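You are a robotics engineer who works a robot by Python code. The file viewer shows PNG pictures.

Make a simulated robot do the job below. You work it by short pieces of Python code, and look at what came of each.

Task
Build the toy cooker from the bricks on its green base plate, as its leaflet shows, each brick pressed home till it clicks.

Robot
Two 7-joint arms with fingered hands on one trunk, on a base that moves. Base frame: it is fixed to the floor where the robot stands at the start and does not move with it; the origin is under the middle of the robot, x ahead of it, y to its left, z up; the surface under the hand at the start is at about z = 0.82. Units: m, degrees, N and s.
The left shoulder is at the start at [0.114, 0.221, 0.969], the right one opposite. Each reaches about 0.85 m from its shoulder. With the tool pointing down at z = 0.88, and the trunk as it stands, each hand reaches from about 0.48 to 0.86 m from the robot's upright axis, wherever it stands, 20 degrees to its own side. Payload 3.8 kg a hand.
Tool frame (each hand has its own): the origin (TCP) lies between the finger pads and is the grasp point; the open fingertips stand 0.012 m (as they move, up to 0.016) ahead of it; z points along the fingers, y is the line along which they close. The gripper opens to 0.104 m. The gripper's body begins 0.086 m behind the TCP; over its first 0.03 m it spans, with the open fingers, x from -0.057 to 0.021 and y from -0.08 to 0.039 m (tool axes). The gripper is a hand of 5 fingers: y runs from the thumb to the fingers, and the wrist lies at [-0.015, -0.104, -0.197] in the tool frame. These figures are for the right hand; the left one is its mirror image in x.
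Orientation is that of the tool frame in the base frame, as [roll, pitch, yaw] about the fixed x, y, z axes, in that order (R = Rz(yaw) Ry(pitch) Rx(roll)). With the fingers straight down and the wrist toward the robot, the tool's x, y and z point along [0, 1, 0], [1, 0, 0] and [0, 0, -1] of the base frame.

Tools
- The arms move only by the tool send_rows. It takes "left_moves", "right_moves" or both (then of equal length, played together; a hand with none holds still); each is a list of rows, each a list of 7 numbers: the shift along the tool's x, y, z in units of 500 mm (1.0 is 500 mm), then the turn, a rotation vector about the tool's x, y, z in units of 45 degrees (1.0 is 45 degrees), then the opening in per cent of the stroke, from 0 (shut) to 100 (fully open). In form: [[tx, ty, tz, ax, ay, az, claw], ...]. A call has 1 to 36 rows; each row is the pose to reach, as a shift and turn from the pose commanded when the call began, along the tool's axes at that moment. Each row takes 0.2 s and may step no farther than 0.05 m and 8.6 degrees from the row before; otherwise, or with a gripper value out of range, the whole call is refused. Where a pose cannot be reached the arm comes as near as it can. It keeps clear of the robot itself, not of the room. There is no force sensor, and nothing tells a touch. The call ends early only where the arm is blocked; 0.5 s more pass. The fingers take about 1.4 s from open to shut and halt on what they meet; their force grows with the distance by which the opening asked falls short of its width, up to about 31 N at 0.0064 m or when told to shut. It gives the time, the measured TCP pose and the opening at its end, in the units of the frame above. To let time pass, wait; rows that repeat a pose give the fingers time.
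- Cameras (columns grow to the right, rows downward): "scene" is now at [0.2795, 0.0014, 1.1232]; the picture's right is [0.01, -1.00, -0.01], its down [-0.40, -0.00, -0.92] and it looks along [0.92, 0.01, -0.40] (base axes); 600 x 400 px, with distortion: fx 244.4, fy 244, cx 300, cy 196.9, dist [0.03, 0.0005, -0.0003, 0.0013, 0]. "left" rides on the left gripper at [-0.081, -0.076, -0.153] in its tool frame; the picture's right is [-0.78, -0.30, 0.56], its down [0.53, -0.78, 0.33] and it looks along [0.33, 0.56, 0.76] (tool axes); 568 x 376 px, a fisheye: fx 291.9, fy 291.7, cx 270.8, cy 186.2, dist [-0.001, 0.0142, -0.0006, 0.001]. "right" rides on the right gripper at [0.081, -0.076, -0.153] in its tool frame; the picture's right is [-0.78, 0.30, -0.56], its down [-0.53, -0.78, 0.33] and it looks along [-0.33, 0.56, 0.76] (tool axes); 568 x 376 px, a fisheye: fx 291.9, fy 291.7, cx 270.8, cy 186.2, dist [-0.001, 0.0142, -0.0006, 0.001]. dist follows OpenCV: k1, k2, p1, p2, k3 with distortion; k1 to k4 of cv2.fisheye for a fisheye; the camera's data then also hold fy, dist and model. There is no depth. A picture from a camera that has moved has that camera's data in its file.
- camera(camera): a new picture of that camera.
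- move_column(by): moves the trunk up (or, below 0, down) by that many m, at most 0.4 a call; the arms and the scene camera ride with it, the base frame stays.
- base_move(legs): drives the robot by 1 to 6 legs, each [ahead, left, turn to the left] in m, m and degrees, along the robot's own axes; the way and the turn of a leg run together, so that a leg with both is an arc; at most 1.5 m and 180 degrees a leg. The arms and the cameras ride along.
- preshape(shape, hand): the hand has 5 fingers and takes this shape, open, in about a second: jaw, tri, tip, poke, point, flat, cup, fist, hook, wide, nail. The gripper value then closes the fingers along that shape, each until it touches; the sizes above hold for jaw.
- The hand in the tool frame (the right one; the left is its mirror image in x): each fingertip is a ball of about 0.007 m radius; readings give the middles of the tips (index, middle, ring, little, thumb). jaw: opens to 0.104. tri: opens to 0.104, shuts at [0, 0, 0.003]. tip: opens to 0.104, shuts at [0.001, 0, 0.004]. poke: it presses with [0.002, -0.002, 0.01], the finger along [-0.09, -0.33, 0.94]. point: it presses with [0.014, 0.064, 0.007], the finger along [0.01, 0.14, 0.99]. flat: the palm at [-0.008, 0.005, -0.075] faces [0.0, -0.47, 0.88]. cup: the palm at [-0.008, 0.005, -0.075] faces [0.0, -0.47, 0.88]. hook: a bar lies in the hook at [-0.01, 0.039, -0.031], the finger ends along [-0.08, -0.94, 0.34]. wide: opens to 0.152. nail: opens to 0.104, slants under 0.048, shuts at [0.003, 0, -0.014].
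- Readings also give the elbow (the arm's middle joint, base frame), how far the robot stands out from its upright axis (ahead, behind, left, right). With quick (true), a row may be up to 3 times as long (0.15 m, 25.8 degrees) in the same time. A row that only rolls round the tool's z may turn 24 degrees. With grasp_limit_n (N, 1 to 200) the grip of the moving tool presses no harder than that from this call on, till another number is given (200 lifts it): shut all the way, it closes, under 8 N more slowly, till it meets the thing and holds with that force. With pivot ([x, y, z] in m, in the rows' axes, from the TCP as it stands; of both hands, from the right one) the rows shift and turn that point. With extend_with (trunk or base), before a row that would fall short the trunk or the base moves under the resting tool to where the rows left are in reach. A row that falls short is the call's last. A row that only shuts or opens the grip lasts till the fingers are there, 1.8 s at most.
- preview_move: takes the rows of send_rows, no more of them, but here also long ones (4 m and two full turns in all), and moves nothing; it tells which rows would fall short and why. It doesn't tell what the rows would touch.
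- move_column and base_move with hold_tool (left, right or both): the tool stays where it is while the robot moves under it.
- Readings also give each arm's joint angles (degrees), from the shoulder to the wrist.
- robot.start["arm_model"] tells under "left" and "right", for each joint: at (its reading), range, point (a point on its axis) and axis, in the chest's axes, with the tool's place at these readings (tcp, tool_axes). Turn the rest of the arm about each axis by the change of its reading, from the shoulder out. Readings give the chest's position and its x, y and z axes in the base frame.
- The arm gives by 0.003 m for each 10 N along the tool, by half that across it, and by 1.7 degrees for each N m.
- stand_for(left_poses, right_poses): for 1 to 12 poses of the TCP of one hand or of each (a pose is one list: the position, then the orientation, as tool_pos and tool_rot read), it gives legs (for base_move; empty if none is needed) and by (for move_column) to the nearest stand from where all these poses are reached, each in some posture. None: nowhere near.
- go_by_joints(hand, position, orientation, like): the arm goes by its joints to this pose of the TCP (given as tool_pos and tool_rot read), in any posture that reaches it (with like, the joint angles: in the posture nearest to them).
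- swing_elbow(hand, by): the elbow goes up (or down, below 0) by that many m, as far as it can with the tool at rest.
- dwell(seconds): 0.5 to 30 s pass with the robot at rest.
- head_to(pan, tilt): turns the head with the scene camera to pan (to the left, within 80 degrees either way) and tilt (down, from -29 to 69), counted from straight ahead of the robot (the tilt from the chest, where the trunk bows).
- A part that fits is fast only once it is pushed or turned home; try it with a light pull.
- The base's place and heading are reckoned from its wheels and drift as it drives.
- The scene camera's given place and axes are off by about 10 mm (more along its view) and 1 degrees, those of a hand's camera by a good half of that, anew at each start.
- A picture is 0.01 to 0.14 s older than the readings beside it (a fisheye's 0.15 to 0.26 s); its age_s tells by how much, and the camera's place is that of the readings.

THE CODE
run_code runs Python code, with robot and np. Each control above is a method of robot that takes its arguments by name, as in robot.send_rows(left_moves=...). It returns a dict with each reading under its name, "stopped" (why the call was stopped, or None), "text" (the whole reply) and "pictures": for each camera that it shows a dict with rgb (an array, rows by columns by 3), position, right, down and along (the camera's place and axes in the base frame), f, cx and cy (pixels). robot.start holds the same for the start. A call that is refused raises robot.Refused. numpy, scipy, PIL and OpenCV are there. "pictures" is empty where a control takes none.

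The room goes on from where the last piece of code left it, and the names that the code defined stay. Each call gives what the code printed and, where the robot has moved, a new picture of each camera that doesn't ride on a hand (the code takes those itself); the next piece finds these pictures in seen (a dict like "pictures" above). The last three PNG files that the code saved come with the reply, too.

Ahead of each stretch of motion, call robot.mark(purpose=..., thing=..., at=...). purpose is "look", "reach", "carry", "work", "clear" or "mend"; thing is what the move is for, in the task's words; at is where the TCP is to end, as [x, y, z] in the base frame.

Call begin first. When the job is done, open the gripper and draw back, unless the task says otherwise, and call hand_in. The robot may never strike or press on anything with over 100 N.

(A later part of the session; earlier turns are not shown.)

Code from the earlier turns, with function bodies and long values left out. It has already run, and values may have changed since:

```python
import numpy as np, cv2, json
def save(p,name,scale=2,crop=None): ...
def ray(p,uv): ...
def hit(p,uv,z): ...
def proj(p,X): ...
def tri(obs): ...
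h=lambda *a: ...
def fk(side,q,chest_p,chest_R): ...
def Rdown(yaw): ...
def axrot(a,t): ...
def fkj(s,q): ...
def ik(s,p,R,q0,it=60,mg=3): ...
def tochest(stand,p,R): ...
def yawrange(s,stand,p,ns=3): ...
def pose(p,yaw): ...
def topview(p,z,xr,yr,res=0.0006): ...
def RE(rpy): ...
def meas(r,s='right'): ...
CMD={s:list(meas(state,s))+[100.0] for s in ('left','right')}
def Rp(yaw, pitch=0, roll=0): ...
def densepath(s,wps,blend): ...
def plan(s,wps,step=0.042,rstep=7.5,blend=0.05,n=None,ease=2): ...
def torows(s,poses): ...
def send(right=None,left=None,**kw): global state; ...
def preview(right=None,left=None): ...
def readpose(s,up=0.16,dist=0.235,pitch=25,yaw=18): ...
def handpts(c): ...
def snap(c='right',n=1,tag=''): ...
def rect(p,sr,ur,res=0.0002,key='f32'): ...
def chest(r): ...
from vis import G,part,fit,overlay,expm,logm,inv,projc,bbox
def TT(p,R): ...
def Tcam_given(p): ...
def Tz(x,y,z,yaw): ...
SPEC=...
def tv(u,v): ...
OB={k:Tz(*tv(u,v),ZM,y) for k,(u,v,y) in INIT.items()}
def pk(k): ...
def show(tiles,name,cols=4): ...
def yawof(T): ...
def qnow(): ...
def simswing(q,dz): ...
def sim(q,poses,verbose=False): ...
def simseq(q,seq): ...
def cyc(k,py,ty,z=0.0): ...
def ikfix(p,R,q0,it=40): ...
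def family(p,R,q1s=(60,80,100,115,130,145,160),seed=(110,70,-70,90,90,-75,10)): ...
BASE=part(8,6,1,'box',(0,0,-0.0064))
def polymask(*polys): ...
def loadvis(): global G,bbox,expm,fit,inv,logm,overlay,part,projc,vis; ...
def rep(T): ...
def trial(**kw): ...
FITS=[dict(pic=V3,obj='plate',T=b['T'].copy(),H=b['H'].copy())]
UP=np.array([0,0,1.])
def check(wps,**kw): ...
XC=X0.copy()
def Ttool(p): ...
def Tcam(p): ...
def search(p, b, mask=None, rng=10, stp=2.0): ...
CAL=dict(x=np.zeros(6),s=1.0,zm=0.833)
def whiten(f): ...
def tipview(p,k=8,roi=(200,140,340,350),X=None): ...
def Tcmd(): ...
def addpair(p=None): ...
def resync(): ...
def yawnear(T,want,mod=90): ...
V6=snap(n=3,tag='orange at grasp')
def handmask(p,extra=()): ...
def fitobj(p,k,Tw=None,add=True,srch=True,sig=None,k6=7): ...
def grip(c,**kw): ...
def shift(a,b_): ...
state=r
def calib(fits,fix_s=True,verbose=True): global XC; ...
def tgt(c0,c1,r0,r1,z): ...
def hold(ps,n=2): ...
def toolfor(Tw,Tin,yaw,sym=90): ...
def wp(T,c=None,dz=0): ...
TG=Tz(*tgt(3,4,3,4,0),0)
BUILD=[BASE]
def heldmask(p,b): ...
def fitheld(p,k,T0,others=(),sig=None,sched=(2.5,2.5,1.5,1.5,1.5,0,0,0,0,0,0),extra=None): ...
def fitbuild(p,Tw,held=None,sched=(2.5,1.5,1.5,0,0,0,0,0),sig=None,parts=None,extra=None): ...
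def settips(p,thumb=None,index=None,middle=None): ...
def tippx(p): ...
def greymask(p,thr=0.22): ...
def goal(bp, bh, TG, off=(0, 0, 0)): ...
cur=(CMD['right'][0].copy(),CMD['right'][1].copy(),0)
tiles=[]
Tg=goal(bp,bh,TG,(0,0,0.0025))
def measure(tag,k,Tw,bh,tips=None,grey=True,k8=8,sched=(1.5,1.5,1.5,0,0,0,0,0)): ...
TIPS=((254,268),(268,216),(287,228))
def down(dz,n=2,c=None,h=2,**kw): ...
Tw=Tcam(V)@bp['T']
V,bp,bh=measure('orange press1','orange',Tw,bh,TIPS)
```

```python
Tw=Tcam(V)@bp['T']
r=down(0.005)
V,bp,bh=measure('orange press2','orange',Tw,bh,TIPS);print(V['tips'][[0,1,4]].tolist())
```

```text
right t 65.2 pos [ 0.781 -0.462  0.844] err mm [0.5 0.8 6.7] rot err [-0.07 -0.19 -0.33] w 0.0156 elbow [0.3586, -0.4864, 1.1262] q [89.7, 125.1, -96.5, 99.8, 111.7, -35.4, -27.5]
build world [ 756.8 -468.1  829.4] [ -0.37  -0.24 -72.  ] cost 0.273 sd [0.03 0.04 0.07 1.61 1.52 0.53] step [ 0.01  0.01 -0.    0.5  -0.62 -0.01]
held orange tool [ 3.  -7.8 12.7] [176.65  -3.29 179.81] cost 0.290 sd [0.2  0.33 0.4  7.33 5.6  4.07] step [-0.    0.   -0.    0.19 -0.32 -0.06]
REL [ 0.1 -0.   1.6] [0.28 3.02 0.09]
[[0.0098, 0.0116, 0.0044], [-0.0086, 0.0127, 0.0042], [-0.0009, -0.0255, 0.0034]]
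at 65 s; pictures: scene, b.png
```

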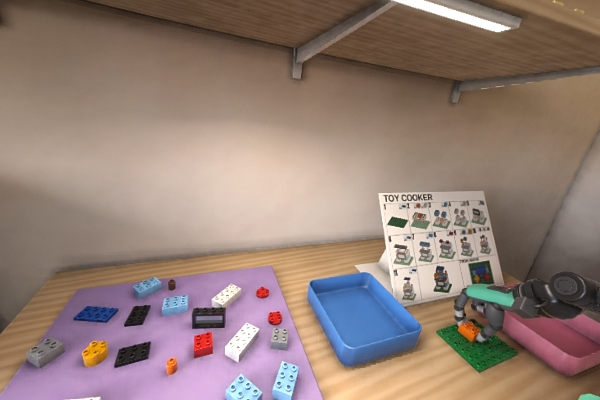

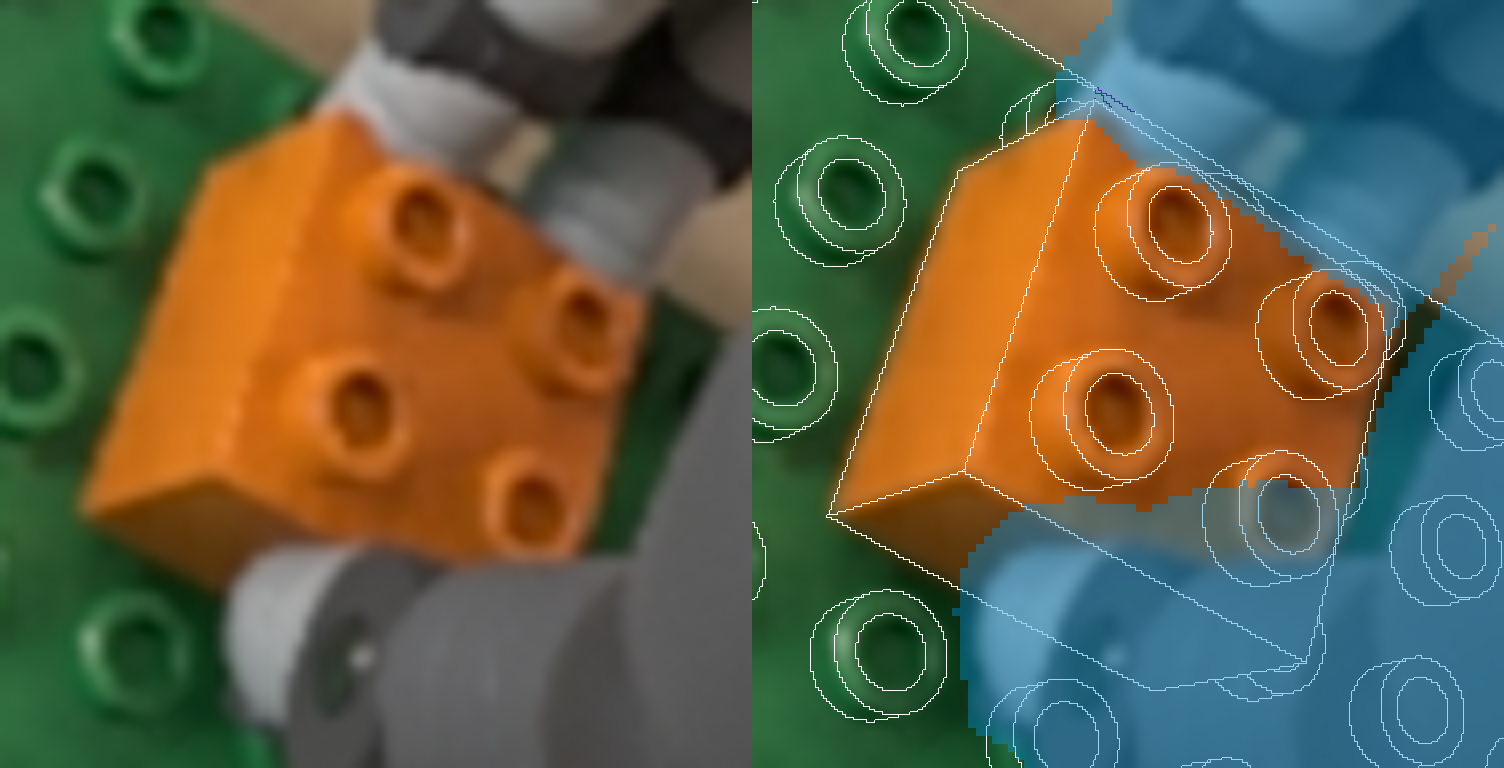

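```python
Tw=Tcam(V)@bp['T']
r=down(0.004)
V,bp,bh=measure('orange press3','orange',Tw,bh,TIPS);print(V['tips'][[0,1,4]].tolist())
```

```text
right t 66.1 pos [ 0.781  -0.4623  0.8437] err mm [ 0.5  0.5 10.4] rot err [-0.2  -0.13 -0.33] w 0.0161 elbow [0.3584, -0.4873, 1.1262] q [89.6, 124.9, -96.5, 99.6, 111.7, -35.4, -27.5]
build world [ 757.1 -468.4  829. ] [ -0.4   -0.31 -72.09] cost 0.299 sd [0.04 0.04 0.07 1.64 1.54 0.54] step [ 0.    0.    0.    0.15 -0.12  0.02]
held orange tool [ 3.  -7.8 12.5] [176.65  -3.29 179.74] cost 0.314 sd [0.19 0.32 0.38 6.94 5.24 3.86] step [-0.01 -0.02  0.02 -0.13 -0.12 -0.47]
REL [ 0.1 -0.   1.6] [0.24 2.95 0.1 ]
[[0.0098, 0.0116, 0.0044], [-0.0086, 0.0127, 0.0042], [-0.0009, -0.0255, 0.0034]]
at 66 s; pictures: scene, b.png
```

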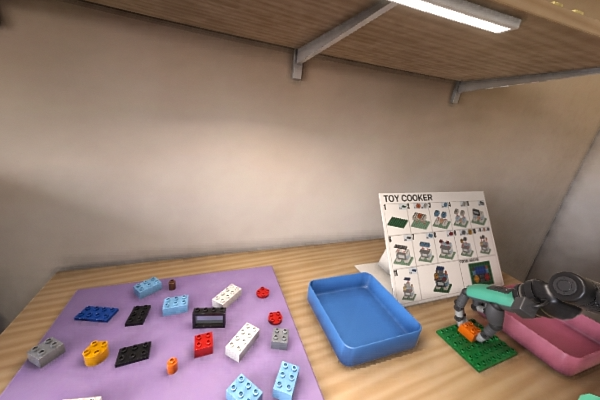

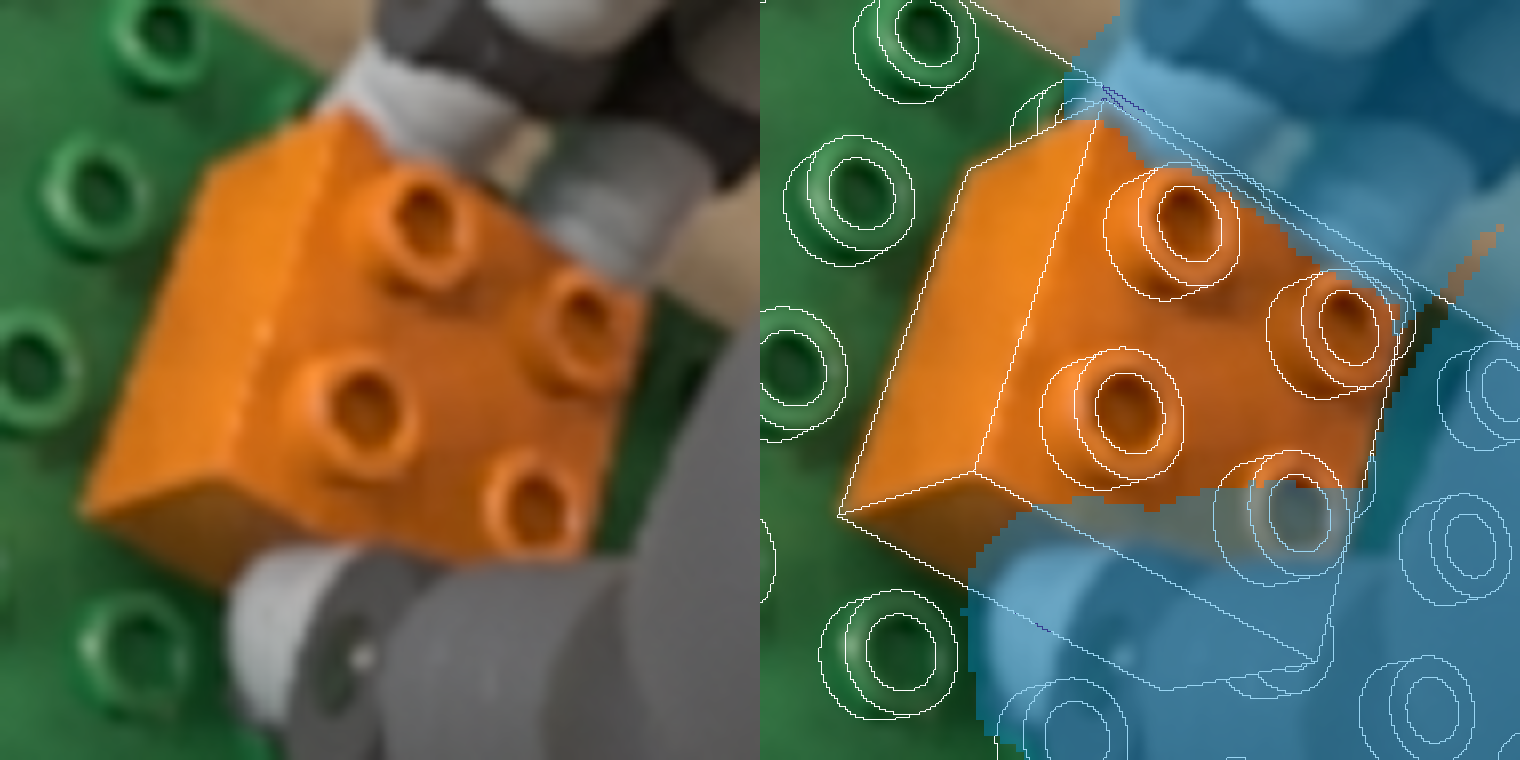

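```python
PLT=Tcam(V)@bp['T'];PLT=Tz(*PLT[:3,3],yawof(PLT))
p,R,c=CMD['right'];dfl=meas(state)[0][2]-p[2]
Pc=(Tcmd()@TT((R.T@UP)*dfl,np.eye(3))@XC@bp['T']@TG)[:3,3];print(Pc,(PLT@TG)[:3,3])
yw=yawof(PLT)+90
Rpress=Rp(yw,3.5)
ptop=Pc+UP*(0.0192+0.0042+0.0105)
robot.mark(purpose='work',thing='press the orange 2x2 brick home from above',at=[float(x) for x in ptop])
p1=p+UP*(dfl-0.0005)
rows=[(p+UP*dfl*0.5,R,0),(p1,R,0),(p1,R,44)]
keep=CMD['right'];CMD['right']=[p1,R,44]
rows+=plan('right',[(p1+0.022*UP,R,44),(ptop+0.008*UP,Rpress,40)],step=0.015,blend=0.01)
rows+=[(ptop+0.008*UP,Rpress,3)]
CMD['right']=keep
r=send(hold(rows,1))
V=snap(n=3,tag='orange pre top press');addpair();addpair(V);print(V['tips'][[0,1,4]].tolist());save(V,'a.png',5,(170,160,330,330))
bp,o1,mk1=fitbuild(V,PLT,dict(T=inv(Tcam(V))@PLT@TG,parts=pk('orange')))
print('target in tool',rep(XC@bp['T']@TG))
```

```text
[ 0.7728 -0.4622  0.8291] [ 0.7723 -0.4635  0.829 ]
right t 71.4 pos [ 0.7724 -0.4639  0.8709] err mm [-0.4 -1.7 -0.1] rot err [ 0.1   0.03 -0.11] w 0.0035 elbow [0.3434, -0.4858, 1.1336] q [89.2, 128.1, -92.2, 102.2, 112.3, -39.2, -26.7]
[[0.0087, 0.0078, 0.0033], [-0.0088, 0.0077, 0.0045], [-0.0006, -0.0092, 0.0027]]
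build world [ 756.6 -468.4  829.7] [ -0.17  -0.04 -71.97] cost 0.312 sd [0.05 0.05 0.1  2.13 1.94 0.66] step [ 0.    0.    0.    0.05 -0.03  0.01]
target in tool [-0.1 -2.1 41.8] [176.36   0.14 179.7 ]
at 71 s; pictures: scene, a.png
```

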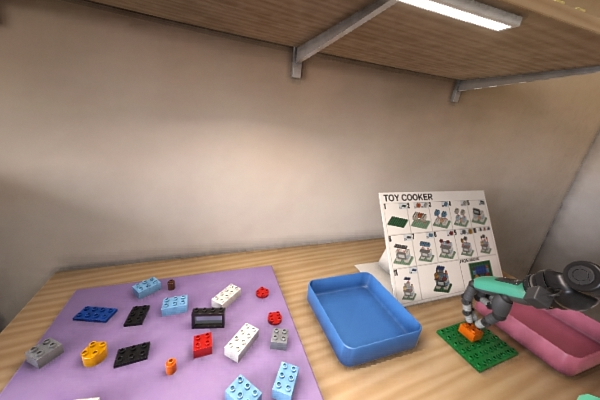

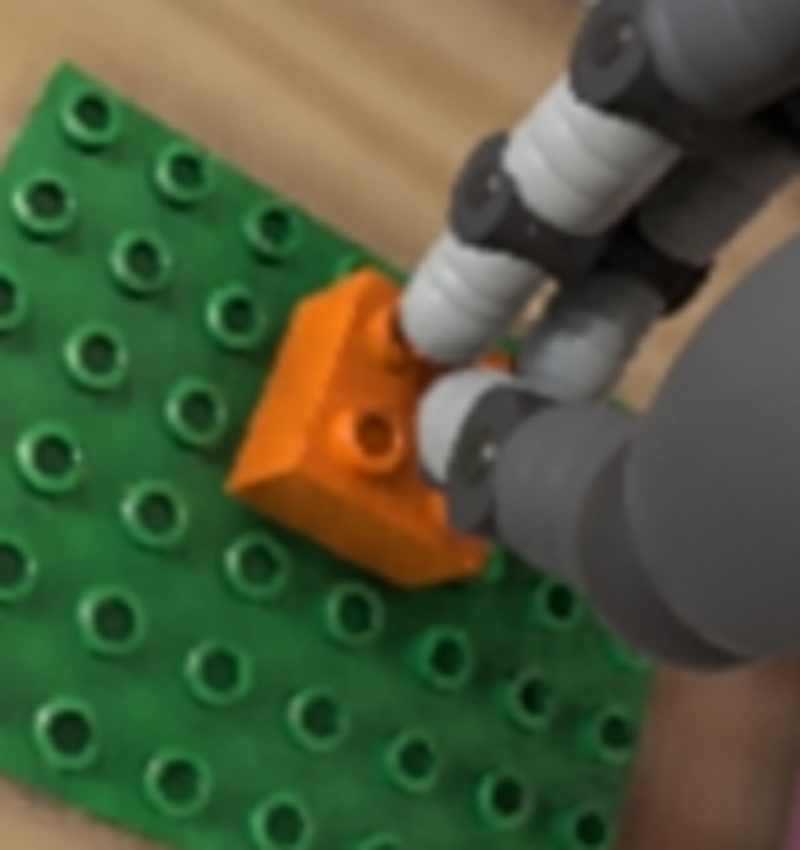

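```python
FITS.append(dict(pic=V,obj='plate1',T=bp['T'].copy(),H=bp['H'].copy()));Tw=Tcam(V)@bp['T']
b0=dict(T=bp['T']@TG@TT([0,0,0.0016],np.eye(3)),parts=pk('orange'))
def fitplaced(V,bp,k,TG,z0=0.0,grey=True,k8=8,name='b.png',extra=None,xy=0.0002):
    b=dict(T=bp['T']@TG@TT([0,0,z0],np.eye(3)),parts=pk(k),sig=[xy,xy,0.003,0.06,0.06,0.005 if xy<0.001 else 0.1]);mk=heldmask(V,None)
    if grey:mk|=greymask(V)
    if extra is not None:mk|=extra
    o=fit(V,[b,dict(bp,free=False)],mk,sched=(1.5,0,0,0,0,0,0),margin=6)
    print('PLACED',k,rep(inv(bp['T']@TG)@b['T']),'cost %.3f'%o['cost'],'sd',np.round(np.sqrt(np.diag(b['C']))*1000,2))
    im,ov=overlay(V,[bp,b],o['roi'],k8,mk,1.2);show([im,ov],name);return b
b=fitplaced(V,bp,'orange',TG,0.0016,name='a.png')
r=down(0.017,n=5)
V=snap(n=3,tag='orange top pressed');print(V['tips'][[0,1,4]].tolist())
bp,o1,mk1=fitbuild(V,Tw,dict(T=inv(Tcam(V))@Tw@TG,parts=pk('orange')));print('target in tool',rep(XC@bp['T']@TG))
b=fitplaced(V,bp,'orange',TG,0.0008)
```

```text
PLACED orange [-0.  -0.   1.4] [-0.52  3.94  0.33] cost 0.249 sd [0.12 0.15 0.34 6.41 5.54 2.87]
right t 72.8 pos [ 0.773  -0.4616  0.8604] err mm [0.2 0.6 6.4] rot err [ 0.18 -0.57 -0.31] w 0.0026 elbow [0.3475, -0.488, 1.1288] q [89.8, 127.6, -94.4, 101.8, 112.6, -37.1, -27.7]
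[[0.0076, 0.0076, 0.0044], [-0.0088, 0.0077, 0.0045], [-0.0006, -0.0092, 0.0027]]
build world [ 756.3 -468.6  829.7] [ -0.24  -0.25 -72.07] cost 0.278 sd [0.04 0.05 0.09 1.91 1.81 0.64] step [ 0.    0.   -0.    0.06 -0.03  0.02]
target in tool [-1.1 -3.  31.4] [175.73   0.2  179.79]
PLACED orange [ 0.  -0.   0.9] [-1.63  0.67  0.24] cost 0.232 sd [0.12 0.16 0.37 8.25 6.67 3.15]
at 73 s; pictures: scene, a.png, b.png
```

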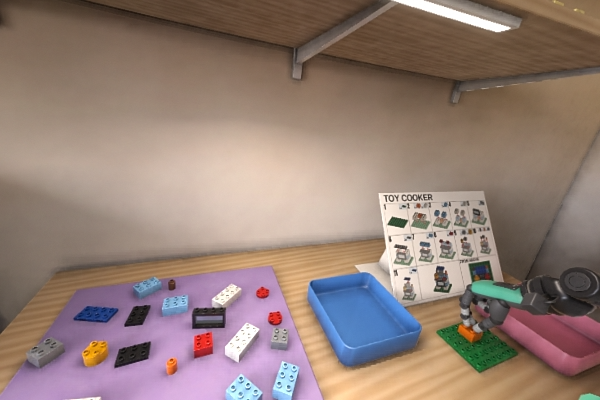

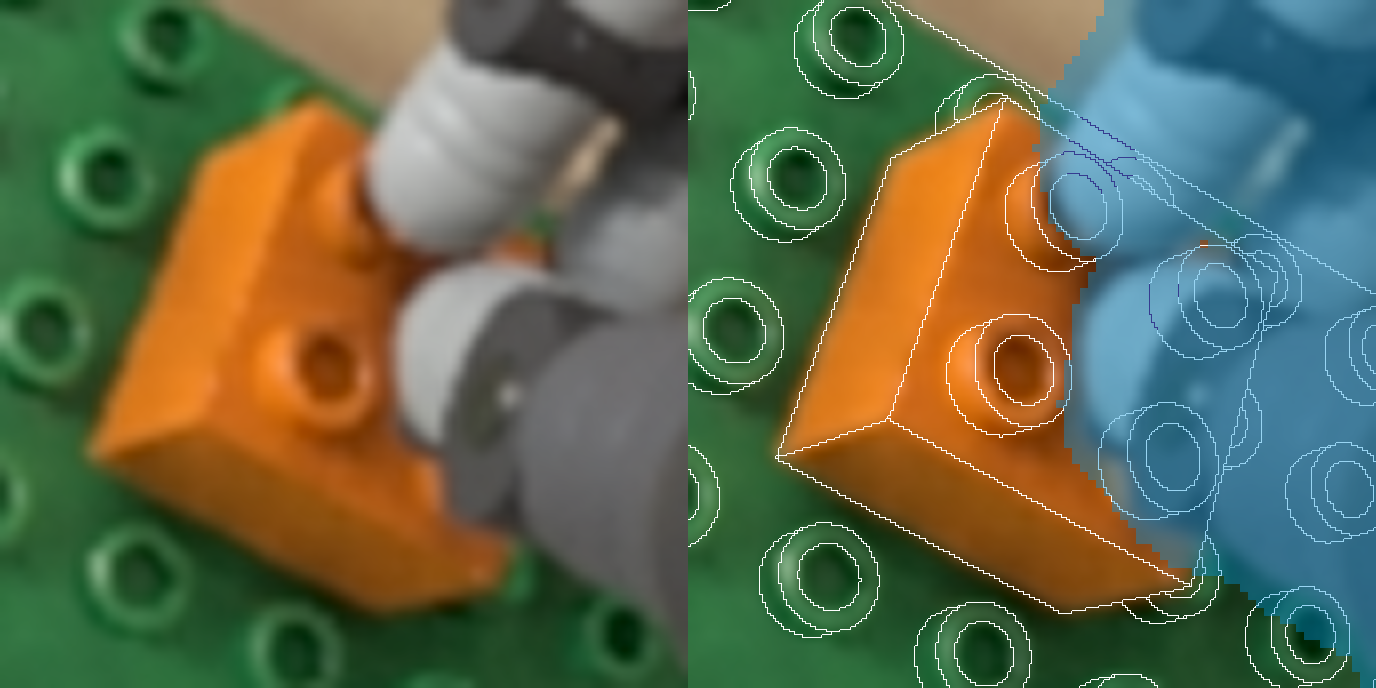

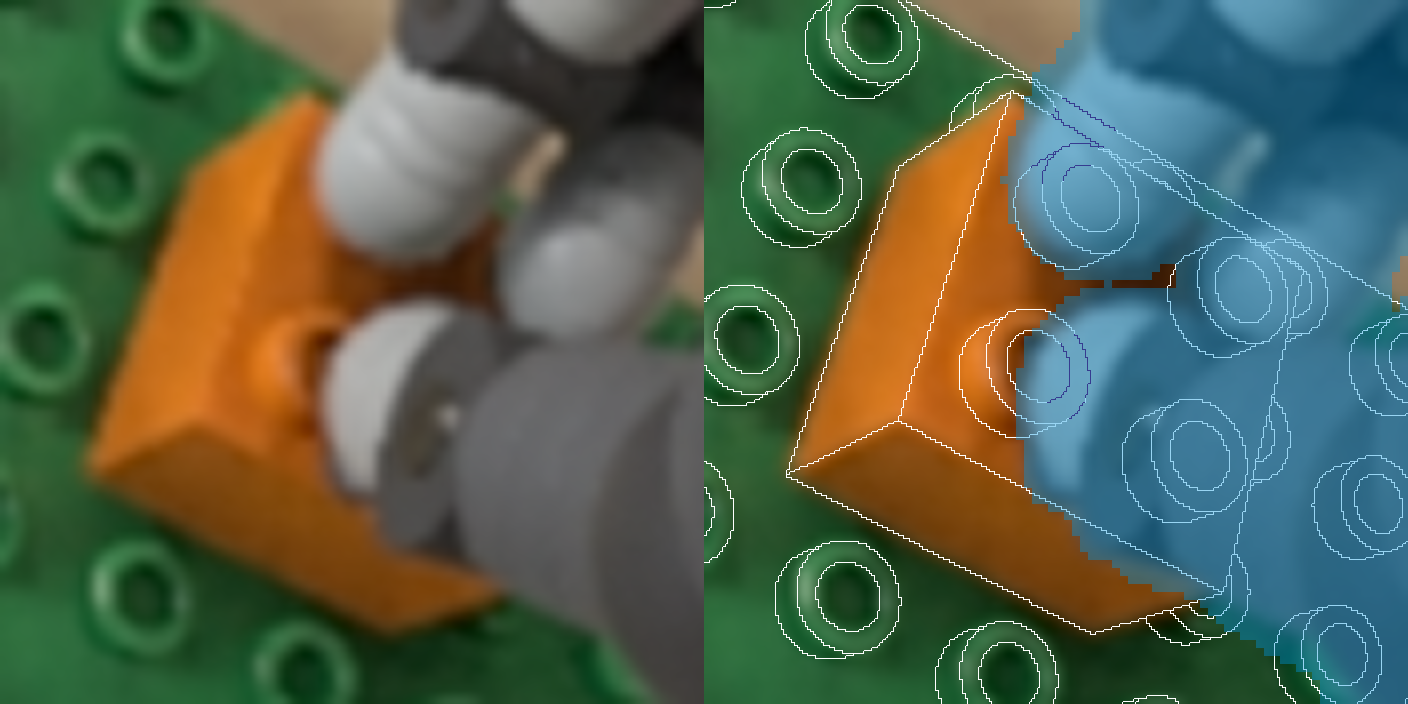

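```python
Tw=Tcam(V)@bp['T'];Vold=V
r=down(0.005,n=2)
V=snap(n=3,tag='orange top pressed2');print(V['tips'][[0,1,4]].tolist())
bp,o1,mk1=fitbuild(V,Tw,dict(T=inv(Tcam(V))@Tw@TG,parts=pk('orange')));print('target in tool',rep(XC@bp['T']@TG))
b=fitplaced(V,bp,'orange',TG,0.0008)
```

```text
right t 74.1 pos [ 0.7721 -0.4612  0.86  ] err mm [-0.7  1.  11. ] rot err [ 0.08 -0.92 -0.21] w 0.0038 elbow [0.3473, -0.4886, 1.1284] q [89.9, 127.6, -94.8, 101.9, 112.5, -36.5, -27.8]
[[0.0091, 0.0076, 0.0024], [-0.0083, 0.0078, 0.0026], [-0.0006, -0.0092, 0.0027]]
build world [ 755.4 -467.7  829.2] [ -0.32  -0.27 -72.01] cost 0.286 sd [0.04 0.05 0.08 1.8  1.72 0.61] step [-0.   -0.    0.   -0.02  0.03  0.01]
target in tool [-0.9 -3.  30.4] [175.31   0.05 179.7 ]
PLACED orange [-0.  -0.   0.6] [0.04 0.82 0.26] cost 0.248 sd [0.13 0.16 0.38 8.15 6.73 3.2 ]
at 74 s; pictures: scene, b.png
```

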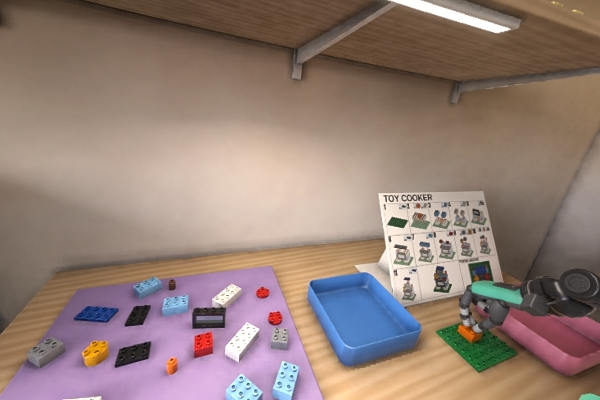

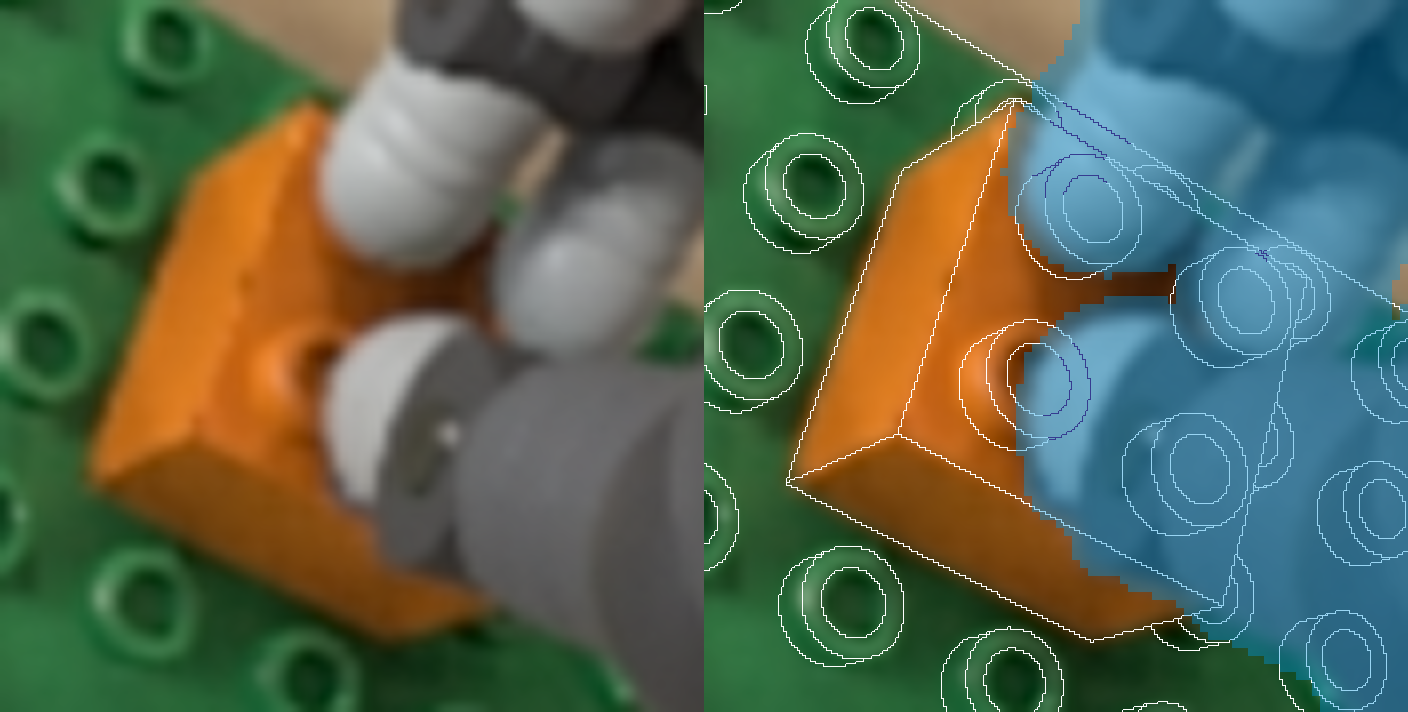

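```python
Tw=Tcam(V)@bp['T'];Vold=V
r=down(0.004,n=2)
V=snap(n=3,tag='orange top pressed3');print(V['tips'][[0,1,4]].tolist())
bp,o1,mk1=fitbuild(V,Tw,dict(T=inv(Tcam(V))@Tw@TG,parts=pk('orange')));print('target in tool',rep(XC@bp['T']@TG))
b=fitplaced(V,bp,'orange',TG,0.0006,name='a.png')
Tw=Tcam(V)@bp['T']
p,R,c=CMD['right']
robot.mark(purpose='clear',thing='the orange 2x2 brick',at=[float(x) for x in p+0.05*UP])
r=send(hold(plan('right',[(p+0.02*UP,R,3),(p+0.05*UP,Rdown(yw),60)],step=0.015,blend=0.01)))
V=snap(n=6,tag='orange done');addpair();addpair(V)
bp,o1,mk1=fitbuild(V,Tw,dict(T=inv(Tcam(V))@Tw@TG,parts=pk('orange')))
b=fitplaced(V,bp,'orange',TG,0.0006);VO=V
```

```text
right t 75.4 pos [ 0.7722 -0.4609  0.8601] err mm [-0.6  1.3 15.1] rot err [ 0.18 -1.2  -0.31] w 0.0034 elbow [0.3456, -0.4884, 1.1278] q [90.1, 127.5, -95.1, 101.7, 112.7, -36.3, -28.1]
[[0.0082, 0.007, 0.0033], [-0.0091, 0.0082, 0.0031], [-0.0006, -0.0092, 0.0027]]
build world [ 756.3 -469.   828.7] [ -0.33  -0.26 -72.13] cost 0.288 sd [0.04 0.05 0.09 1.88 1.75 0.63] step [ 0.   -0.    0.01  0.01 -0.06  0.02]
target in tool [-1.3 -3.3 30.5] [175.11   0.04 179.68]
PLACED orange [-0.  -0.1  0.5] [-0.07  1.05  0.26] cost 0.230 sd [0.13 0.16 0.38 7.76 6.71 3.1 ]
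right t 77.4 pos [ 0.7714 -0.4635  0.8951] err mm [-1.4 -1.3  0.1] rot err [-0.25  0.13 -0.31] w 0.0611 elbow [0.3524, -0.4861, 1.1397] q [87.0, 127.0, -86.1, 101.3, 110.2, -46.2, -22.4]
build world [ 761.1 -467.7  828.2] [ -0.08  -0.16 -70.64] cost 0.433 sd [0.08 0.09 0.21 2.88 2.84 1.12] step [ 0.4   0.3   0.05 -5.05  2.74  2.88]
PLACED orange [ 0.2 -0.   1.2] [-0.18  0.21  0.32] cost 0.348 sd [0.13 0.15 0.32 6.28 6.69 3.08]
at 77 s; pictures: scene, a.png, b.png
```

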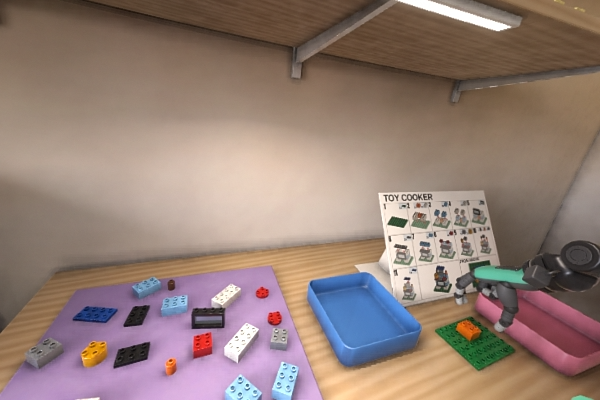

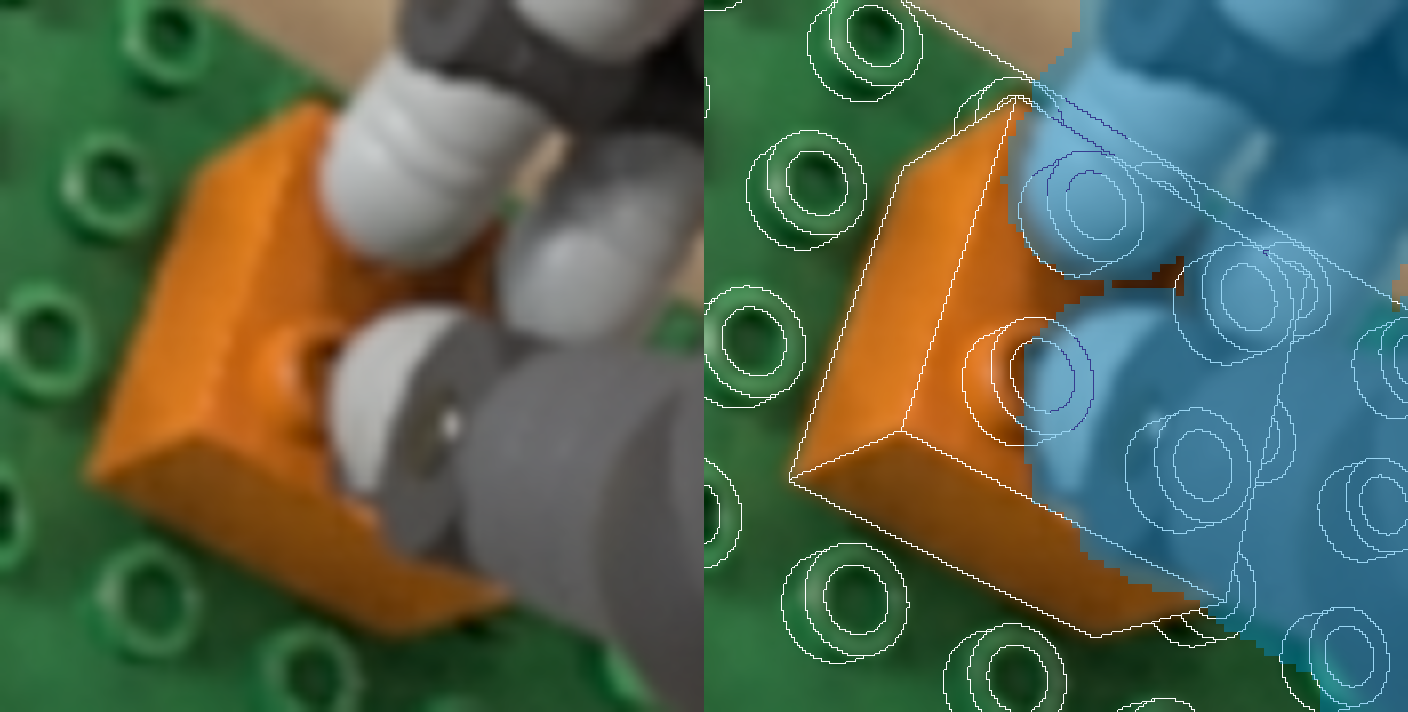

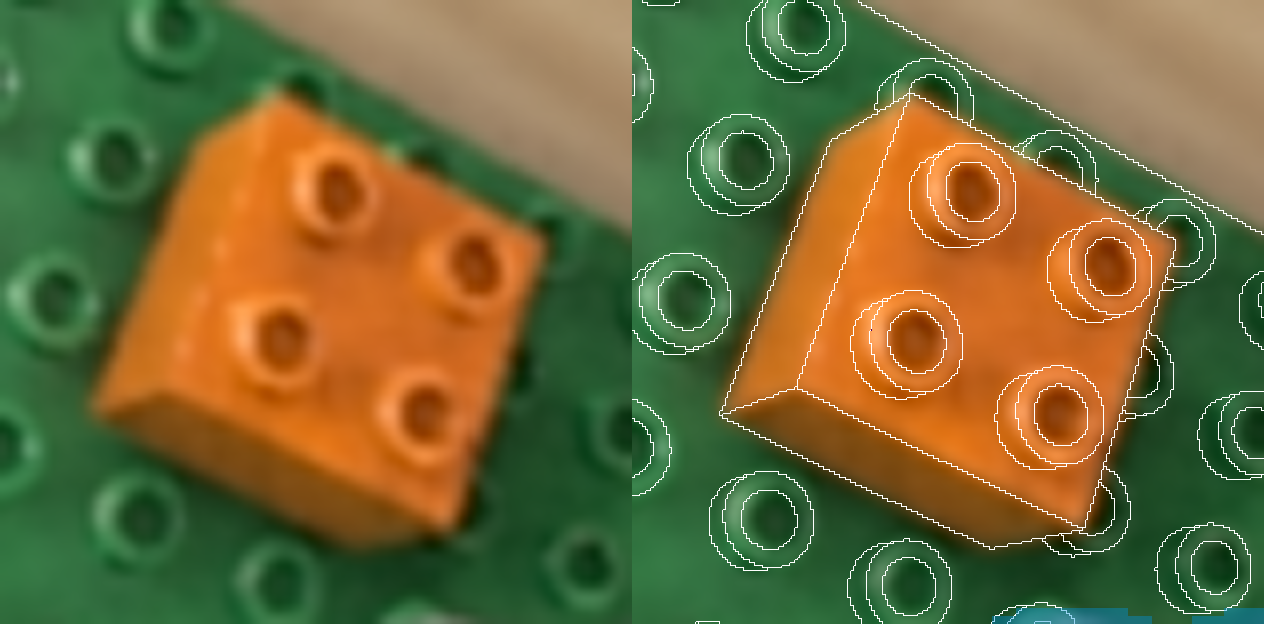

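```python
bO=dict(T=inv(Tcam(VO))@Tw@TG,parts=pk('orange'));bO['T']=bp['T']@TG
bp,o1,mk1=fitbuild(VO,Tcam(VO)@bp['T'],bO,sched=(1.5,1.5,0,0,0,0,0,0));bpO=bp
b=fitplaced(VO,bp,'orange',TG,0.0006)
b6=[f for f in FITS if f['pic'] is V6 and f['obj']=='orange'][0];b6w=[f for f in FITS if f['pic'] is V6 and f['obj']=='w3a'][0]
def trial(**kw):
    old=dict(G);G.update(kw);out=[]
    mk=heldmask(VO,None);bb=dict(T=bpO['T'].copy(),parts=[BASE],sig=[0.005]*3+[0.006,0.006,0.05])
    o=fit(VO,[bb],mk1,sched=(0,0,0,0),margin=7);out.append(o['cost'])
    b2=dict(T=bb['T']@TG@TT([0,0,0.0005],np.eye(3)),parts=pk('orange'),sig=[0.003,0.003,0.003,0.06,0.06,0.05]);o=fit(VO,[b2,dict(bb,free=False)],mk,sched=(0,0,0,0,0),margin=6);out.append(o['cost'])
    zz=[]
    for f in (b6,b6w):
        b3=dict(T=f['T'].copy(),parts=pk(f['obj']));out.append(fit(V6,[b3],handmask(V6),sched=(0,0,0,0))['cost']);zz.append((Tcam(V6)@b3['T'])[2,3]*1000)
    print(kw,np.round(out,4),'plate z %.1f'%((Tcam(VO)@bb['T'])[2,3]*1000),'rel',rep(inv(bb['T']@TG)@b2['T']),np.round(zz,1))
    G.clear();G.update(old)
for kw in [dict(),dict(hs=0.0034),dict(hs=0.005),dict(hp=0.0066),dict(hp=0.0062),dict(gap=0.0),dict(gap=0.0003),dict(gam=2.2),dict(psf=0.7),dict(psf=1.0)]: trial(**kw)
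```

```text
build world [ 761.3 -468.   828.7] [ -0.31  -0.2  -70.52] cost 0.343 sd [0.07 0.07 0.18 2.48 2.41 0.88] step [ 0.    0.   -0.01  0.04 -0.04  0.01]
PLACED orange [ 0.  -0.   0.6] [0.06 0.15 0.19] cost 0.351 sd [0.13 0.15 0.33 6.42 6.86 3.12]
{} [0.3434 0.3521 0.3408 0.2833] plate z 828.7 rel [0.1 0.1 0.5] [0.14 0.22 0.29] [827.8 827.8]
{'hs': 0.0034} [0.3451 0.3468 0.3554 0.3077] plate z 829.3 rel [-0.2 -0.   0.3] [0.03 0.9  0.4 ] [828.8 828.9]
{'hs': 0.005} [0.3444 0.3712 0.3608 0.3272] plate z 828.1 rel [0.2 0.2 0.8] [ 0.39 -0.24  0.32] [826.9 826.2]
{'hp': 0.0066} [0.3432 0.3505 0.3417 0.2907] plate z 828.5 rel [ 0.2  0.2 -0.1] [0.3  0.13 0.3 ] [826.8 826.4]
{'hp': 0.0062} [0.3434 0.3516 0.3441 0.2806] plate z 828.9 rel [-0.2 -0.2  1.3] [-0.12  0.48  0.31] [828.9 829.1]
{'gap': 0.0} [0.3448 0.3514 0.3447 0.286 ] plate z 828.6 rel [ 0.3  0.3 -0.2] [0.14 0.32 0.31] [827.3 827.3]
{'gap': 0.0003} [0.3423 0.3604 0.3393 0.2841] plate z 828.9 rel [-0.6 -0.6  2. ] [0.   0.49 0.37] [829.  828.7]
{'gam': 2.2} [0.1797 0.3229 0.3748 0.483 ] plate z 829.1 rel [ 0.8  0.7 -2.2] [-0.72  0.69  0.24] [827.9 827.4]
{'psf': 0.7} [0.3454 0.3678 0.3561 0.2802] plate z 828.8 rel [0.  0.1 0.4] [0.24 0.25 0.3 ] [827.8 828. ]
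{'psf': 1.0} [0.3477 0.3527 0.3377 0.3017] plate z 828.6 rel [0.1 0.1 0.6] [0.07 0.22 0.32] [827.9 827.6]
at 77 s; pictures: b.png
```

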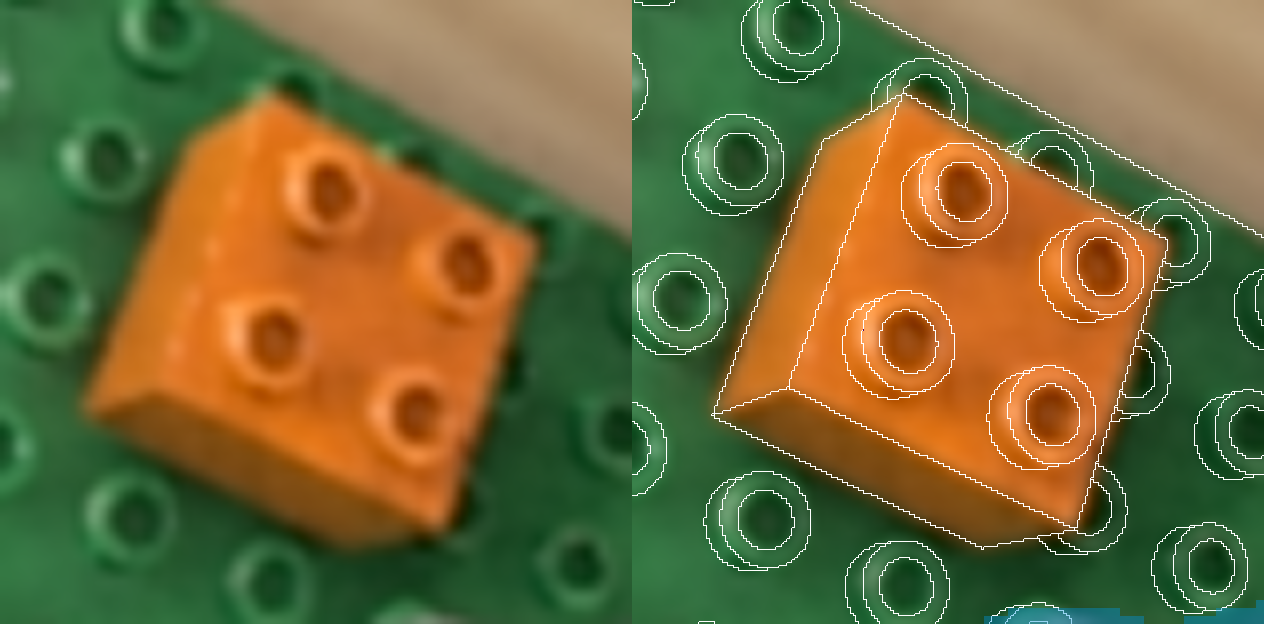

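```python
PLT=Tcam(VO)@bpO['T'];PLT=Tz(*PLT[:3,3],yawof(PLT))
FITS.append(dict(pic=VO,obj='plate2',T=bpO['T'].copy(),H=bpO['H'].copy()))
O_,dp=calib(FITS);ZM=CAL['zm'];OB.update({k:v for k,v in O_.items() if not k.startswith('plate')})
def addbuild(k,TG):
    nx,ny,hh,kind=SPEC[k]
    if abs(TG[0,0])<0.5:nx,ny=ny,nx
    BUILD.append(part(nx,ny,hh,kind,TG[:3,3]))
addbuild('orange',TG)
print(resync()*1000)
def op(w): return (w+0.0005)/1.03*1000   # opening in per cent for a gap w
def approach(k,yaw,gap,hover=0.065,ztr=0.95,via=(0.78,-0.13),name=None,go=True,first=None,off=(0,0)):
    p=OB[k][:3,3].copy();p[2]=ZM;R=Rdown(yaw);p=p+R@np.r_[off,0];y0=yawof(Tcmd())-90
    p0=CMD['right'][0];c=op(gap);wps=[]
    if first is not None: wps+=first
    elif p0[2]<ztr-0.02: wps.append((np.r_[p0[:2],ztr],CMD['right'][1],None))
    wps+=[(np.r_[via,ztr+0.01],Rdown((y0+yaw)/2),c),(p+(hover+0.045)*UP,R,c),(p+hover*UP,R,c)]
    ps=hold(plan('right',wps,blend=0.07));txt=sim(qnow(),ps)[1];print(len(ps),txt)
    t=robot.preview_move(right_moves=torows('right',ps[:36]))['text'].split('\n')[0];print(t)
    if not go or not t.startswith('every row'): return None
    robot.mark(purpose='reach',thing=name or k,at=[float(x) for x in p+0.0175*UP])
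    send(ps);V=snap(n=3,tag=k+' hover');addpair();addpair(V);resync()
    b,t=fitobj(V,k);show([cv2.resize(V['rgb'],None,fx=1.4,fy=1.4),t],'a.png',2)
    return V,b
print(rep(OB['w4b']))
res_=approach('w4b',yawnear(OB['w4b'],-30),0.084,name='the first white 2x4 brick')
```

```text
X [  74.6  -76.5 -148. ] [ 24.04  33.23 159.43] d [ 2.7  5.3  6.   3.8 -8.9  7.2] sd [0.5 0.8 1.7 3.5 2.4 3.8] scale 1.0000 +- 0.0000 zm 0.8319 +- 0.0017 chi2 62 n 128
[-0.4274 -0.8904  0.0319 -1.0196  0.9584 -1.8627]
[734.2  41.7 832. ] [  0.     0.   -30.08]
18 bad 0 minelbow 1.047 margin 1 end elbow [ 0.656 -0.248  1.095] q [  99   43  -89  114   58 -112  123]
every row is in reach
right t 81.1 pos [0.7342 0.0423 0.8971] err mm [-0.   0.6  0.2] rot err [ 0.19  0.12 -0.02] w 0.0846 elbow [0.6574, -0.2439, 1.1148] q [105.0, 43.0, -95.5, 114.2, 61.9, -108.7, 124.6]
w4b world [733.8  43.2 834.4] [ -0.21  -0.15 -30.29] tool [ 0.7 -0.5 63.5] [179.73   0.41  90.2 ] cost 0.441 step 0.01
at 81 s; pictures: scene, a.png
```

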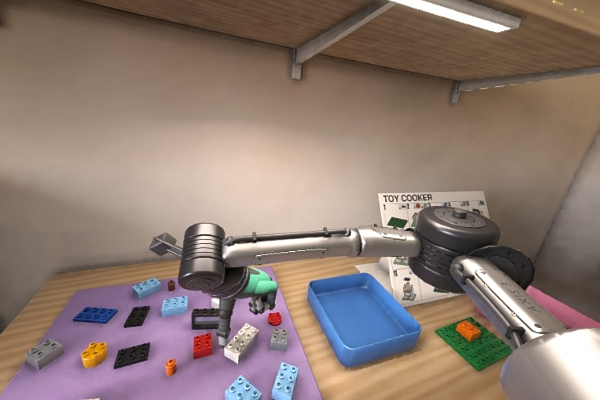

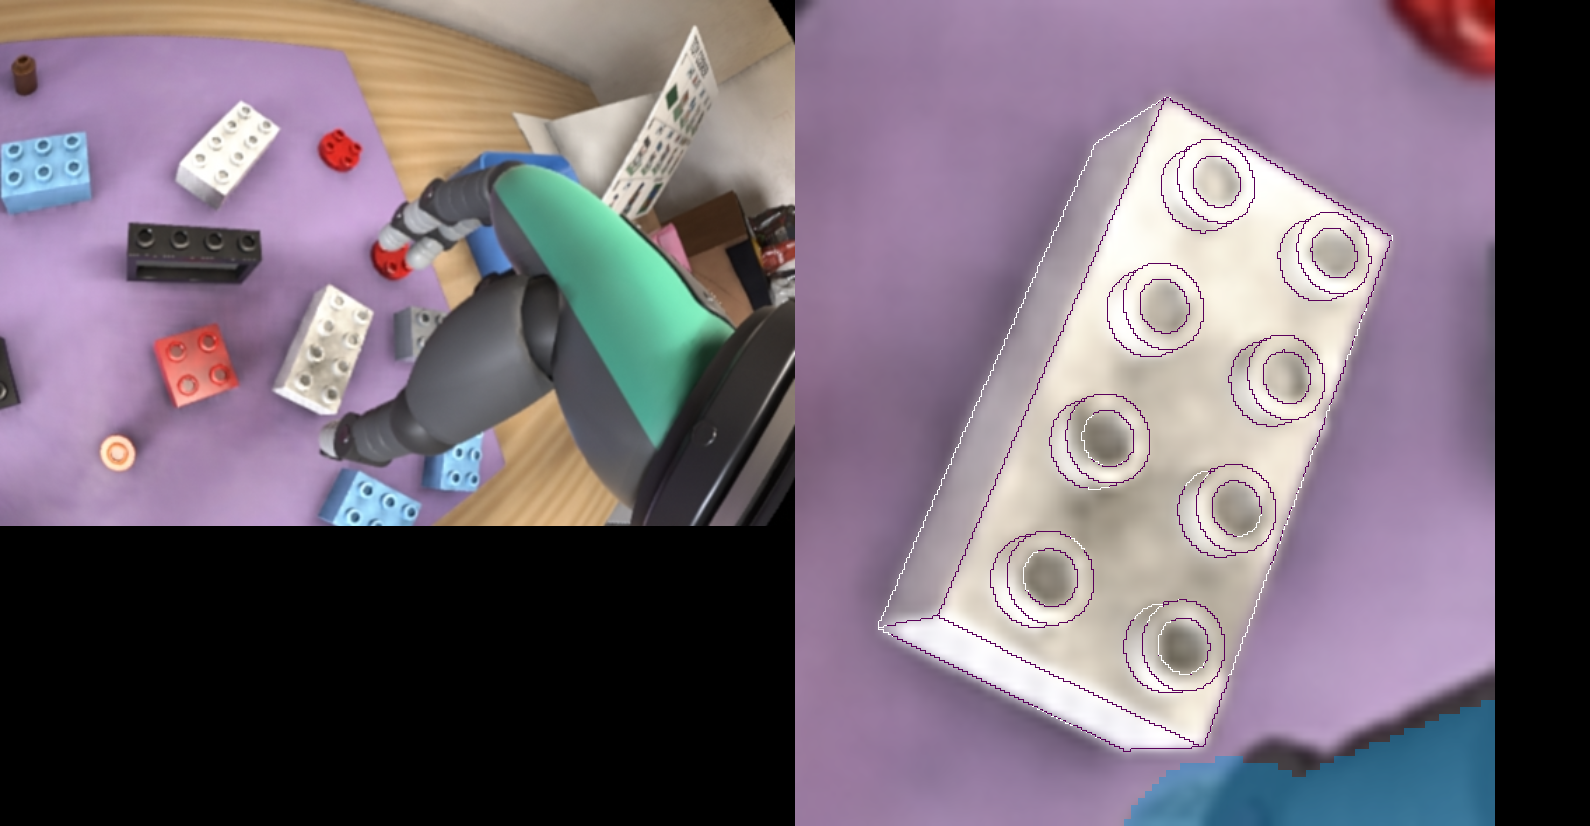

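```python
V,b=res_
for k in ('w4c','win','red','rp2','lb3','o11','brown'): fitobj(V,k,add=k not in('o11','brown'))
for fs in (False,True): O_,dp=calib(FITS,fix_s=fs)
ZM=CAL['zm'];OB.update({k:v for k,v in O_.items() if not k.startswith('plate')})
def ontomat(V,b,hh):
    T=Tcmd()@XC@b['T'];c=(Tcmd()@XC)[:3,3];m=T[:3,3]+UP*hh;m=c+(m-c)*(ZM+hh-c[2])/(m[2]-c[2])
    return Tz(m[0],m[1],ZM,yawof(T))
def pick(k,V,b,yaw,gap,hgt=0.0175,force=8,off=(0,0),pitch=0,mod=90):
    T=ontomat(V,b,SPEC[k][2]*G['hp']);y=yawnear(T,yaw,mod) if mod else yaw;R=Rp(y,pitch);pg=T[:3,3]+hgt*UP+Rdown(y)@np.r_[off,0];print('grasp at',pg,round(y,1))
    c=op(gap)
    ps=plan('right',[(pg+0.025*UP,R,None),(pg,R,c)],step=0.02,blend=0.015)
    r=send(ps+[ps[-1],(pg,R,0),(pg,R,0),(pg,R,0)],grasp_limit_n=force)
    Vg=snap(n=2,tag=k+' gripped');print(Vg['tips'][[0,1,4]].tolist())
    return Vg,inv(Tcmd()@XC)@T
Vg,HT=pick('w4b',V,b,-30,0.078)
save(Vg,'a.png',5,(180,140,340,340))
```

```text
w4c world [852.1  96.1 833.6] [ -0.09  -0.15 -32.06] tool [105.8  75.3  64.2] [179.86   0.42  91.97] cost 0.237 step 0.1
win world [780.4 117.7 832.8] [-0.58 -0.31 92.14] tool [88.5  2.5 65.3] [179.23   0.12 -32.23] cost 0.252 step 0.08
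red world [727.5 115.  833. ] [ 0.21 -0.49 16.8 ] tool [ 59.6 -42.   65.2] [179.98   0.63  43.11] cost 0.338 step 0.01
rp2 world [879.7  10.2 827.8] [-0.14  0.28 55.3 ] tool [ 45.3 142.2  69.6] [179.6   -0.32   4.62] cost 0.221 step 0.01
lb3 world [824.3 201.1 833.7] [ -0.45  -0.16 106.03] tool [182.8  -1.3  64.5] [179.41  -0.07 -46.12] cost 0.298 step 0.01
o11 world [687.4 154.9 830.9] [ -0.1   -0.01 -19.74] tool [ 74.1 -96.7  67.6] [179.79   0.26  79.65] cost 0.342 step 0.05
brown world [894.6 237.  828.1] [ -0.07  -0.35 -19.01] tool [249.   41.5  70. ] [179.82   0.6   78.91] cost 0.203 step 0.04
X [  73.6  -75.8 -146.6] [ 24.04  33.22 159.25] d [  2.9   5.7   7.7   5.6 -10.2   4.8] sd [0.5 0.7 1.2 3.3 2.3 3.7] scale 0.9915 +- 0.0040 zm 0.8328 +- 0.0013 chi2 81 n 164
X [  74.3  -76.  -147.3] [ 24.02  33.24 159.39] d [ 2.7  5.3  6.9  4.  -9.1  6.7] sd [0.5 0.7 1.2 3.2 2.2 3.6] scale 1.0000 +- 0.0000 zm 0.8318 +- 0.0012 chi2 85 n 164
grasp at [0.7345 0.0415 0.8493] -30.3
right t 84.1 pos [0.7348 0.0432 0.851 ] err mm [0.3 1.7 1.7] rot err [0.19 0.12 0.15] w 0.0549 elbow [0.6582, -0.2425, 1.1083] q [104.7, 41.9, -102.8, 113.4, 59.6, -102.9, 128.3]
[[0.0088, 0.0309, 0.0037], [-0.0092, 0.0302, 0.0046], [0.0, -0.0406, 0.0037]]
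at 84 s; pictures: scene, a.png
```

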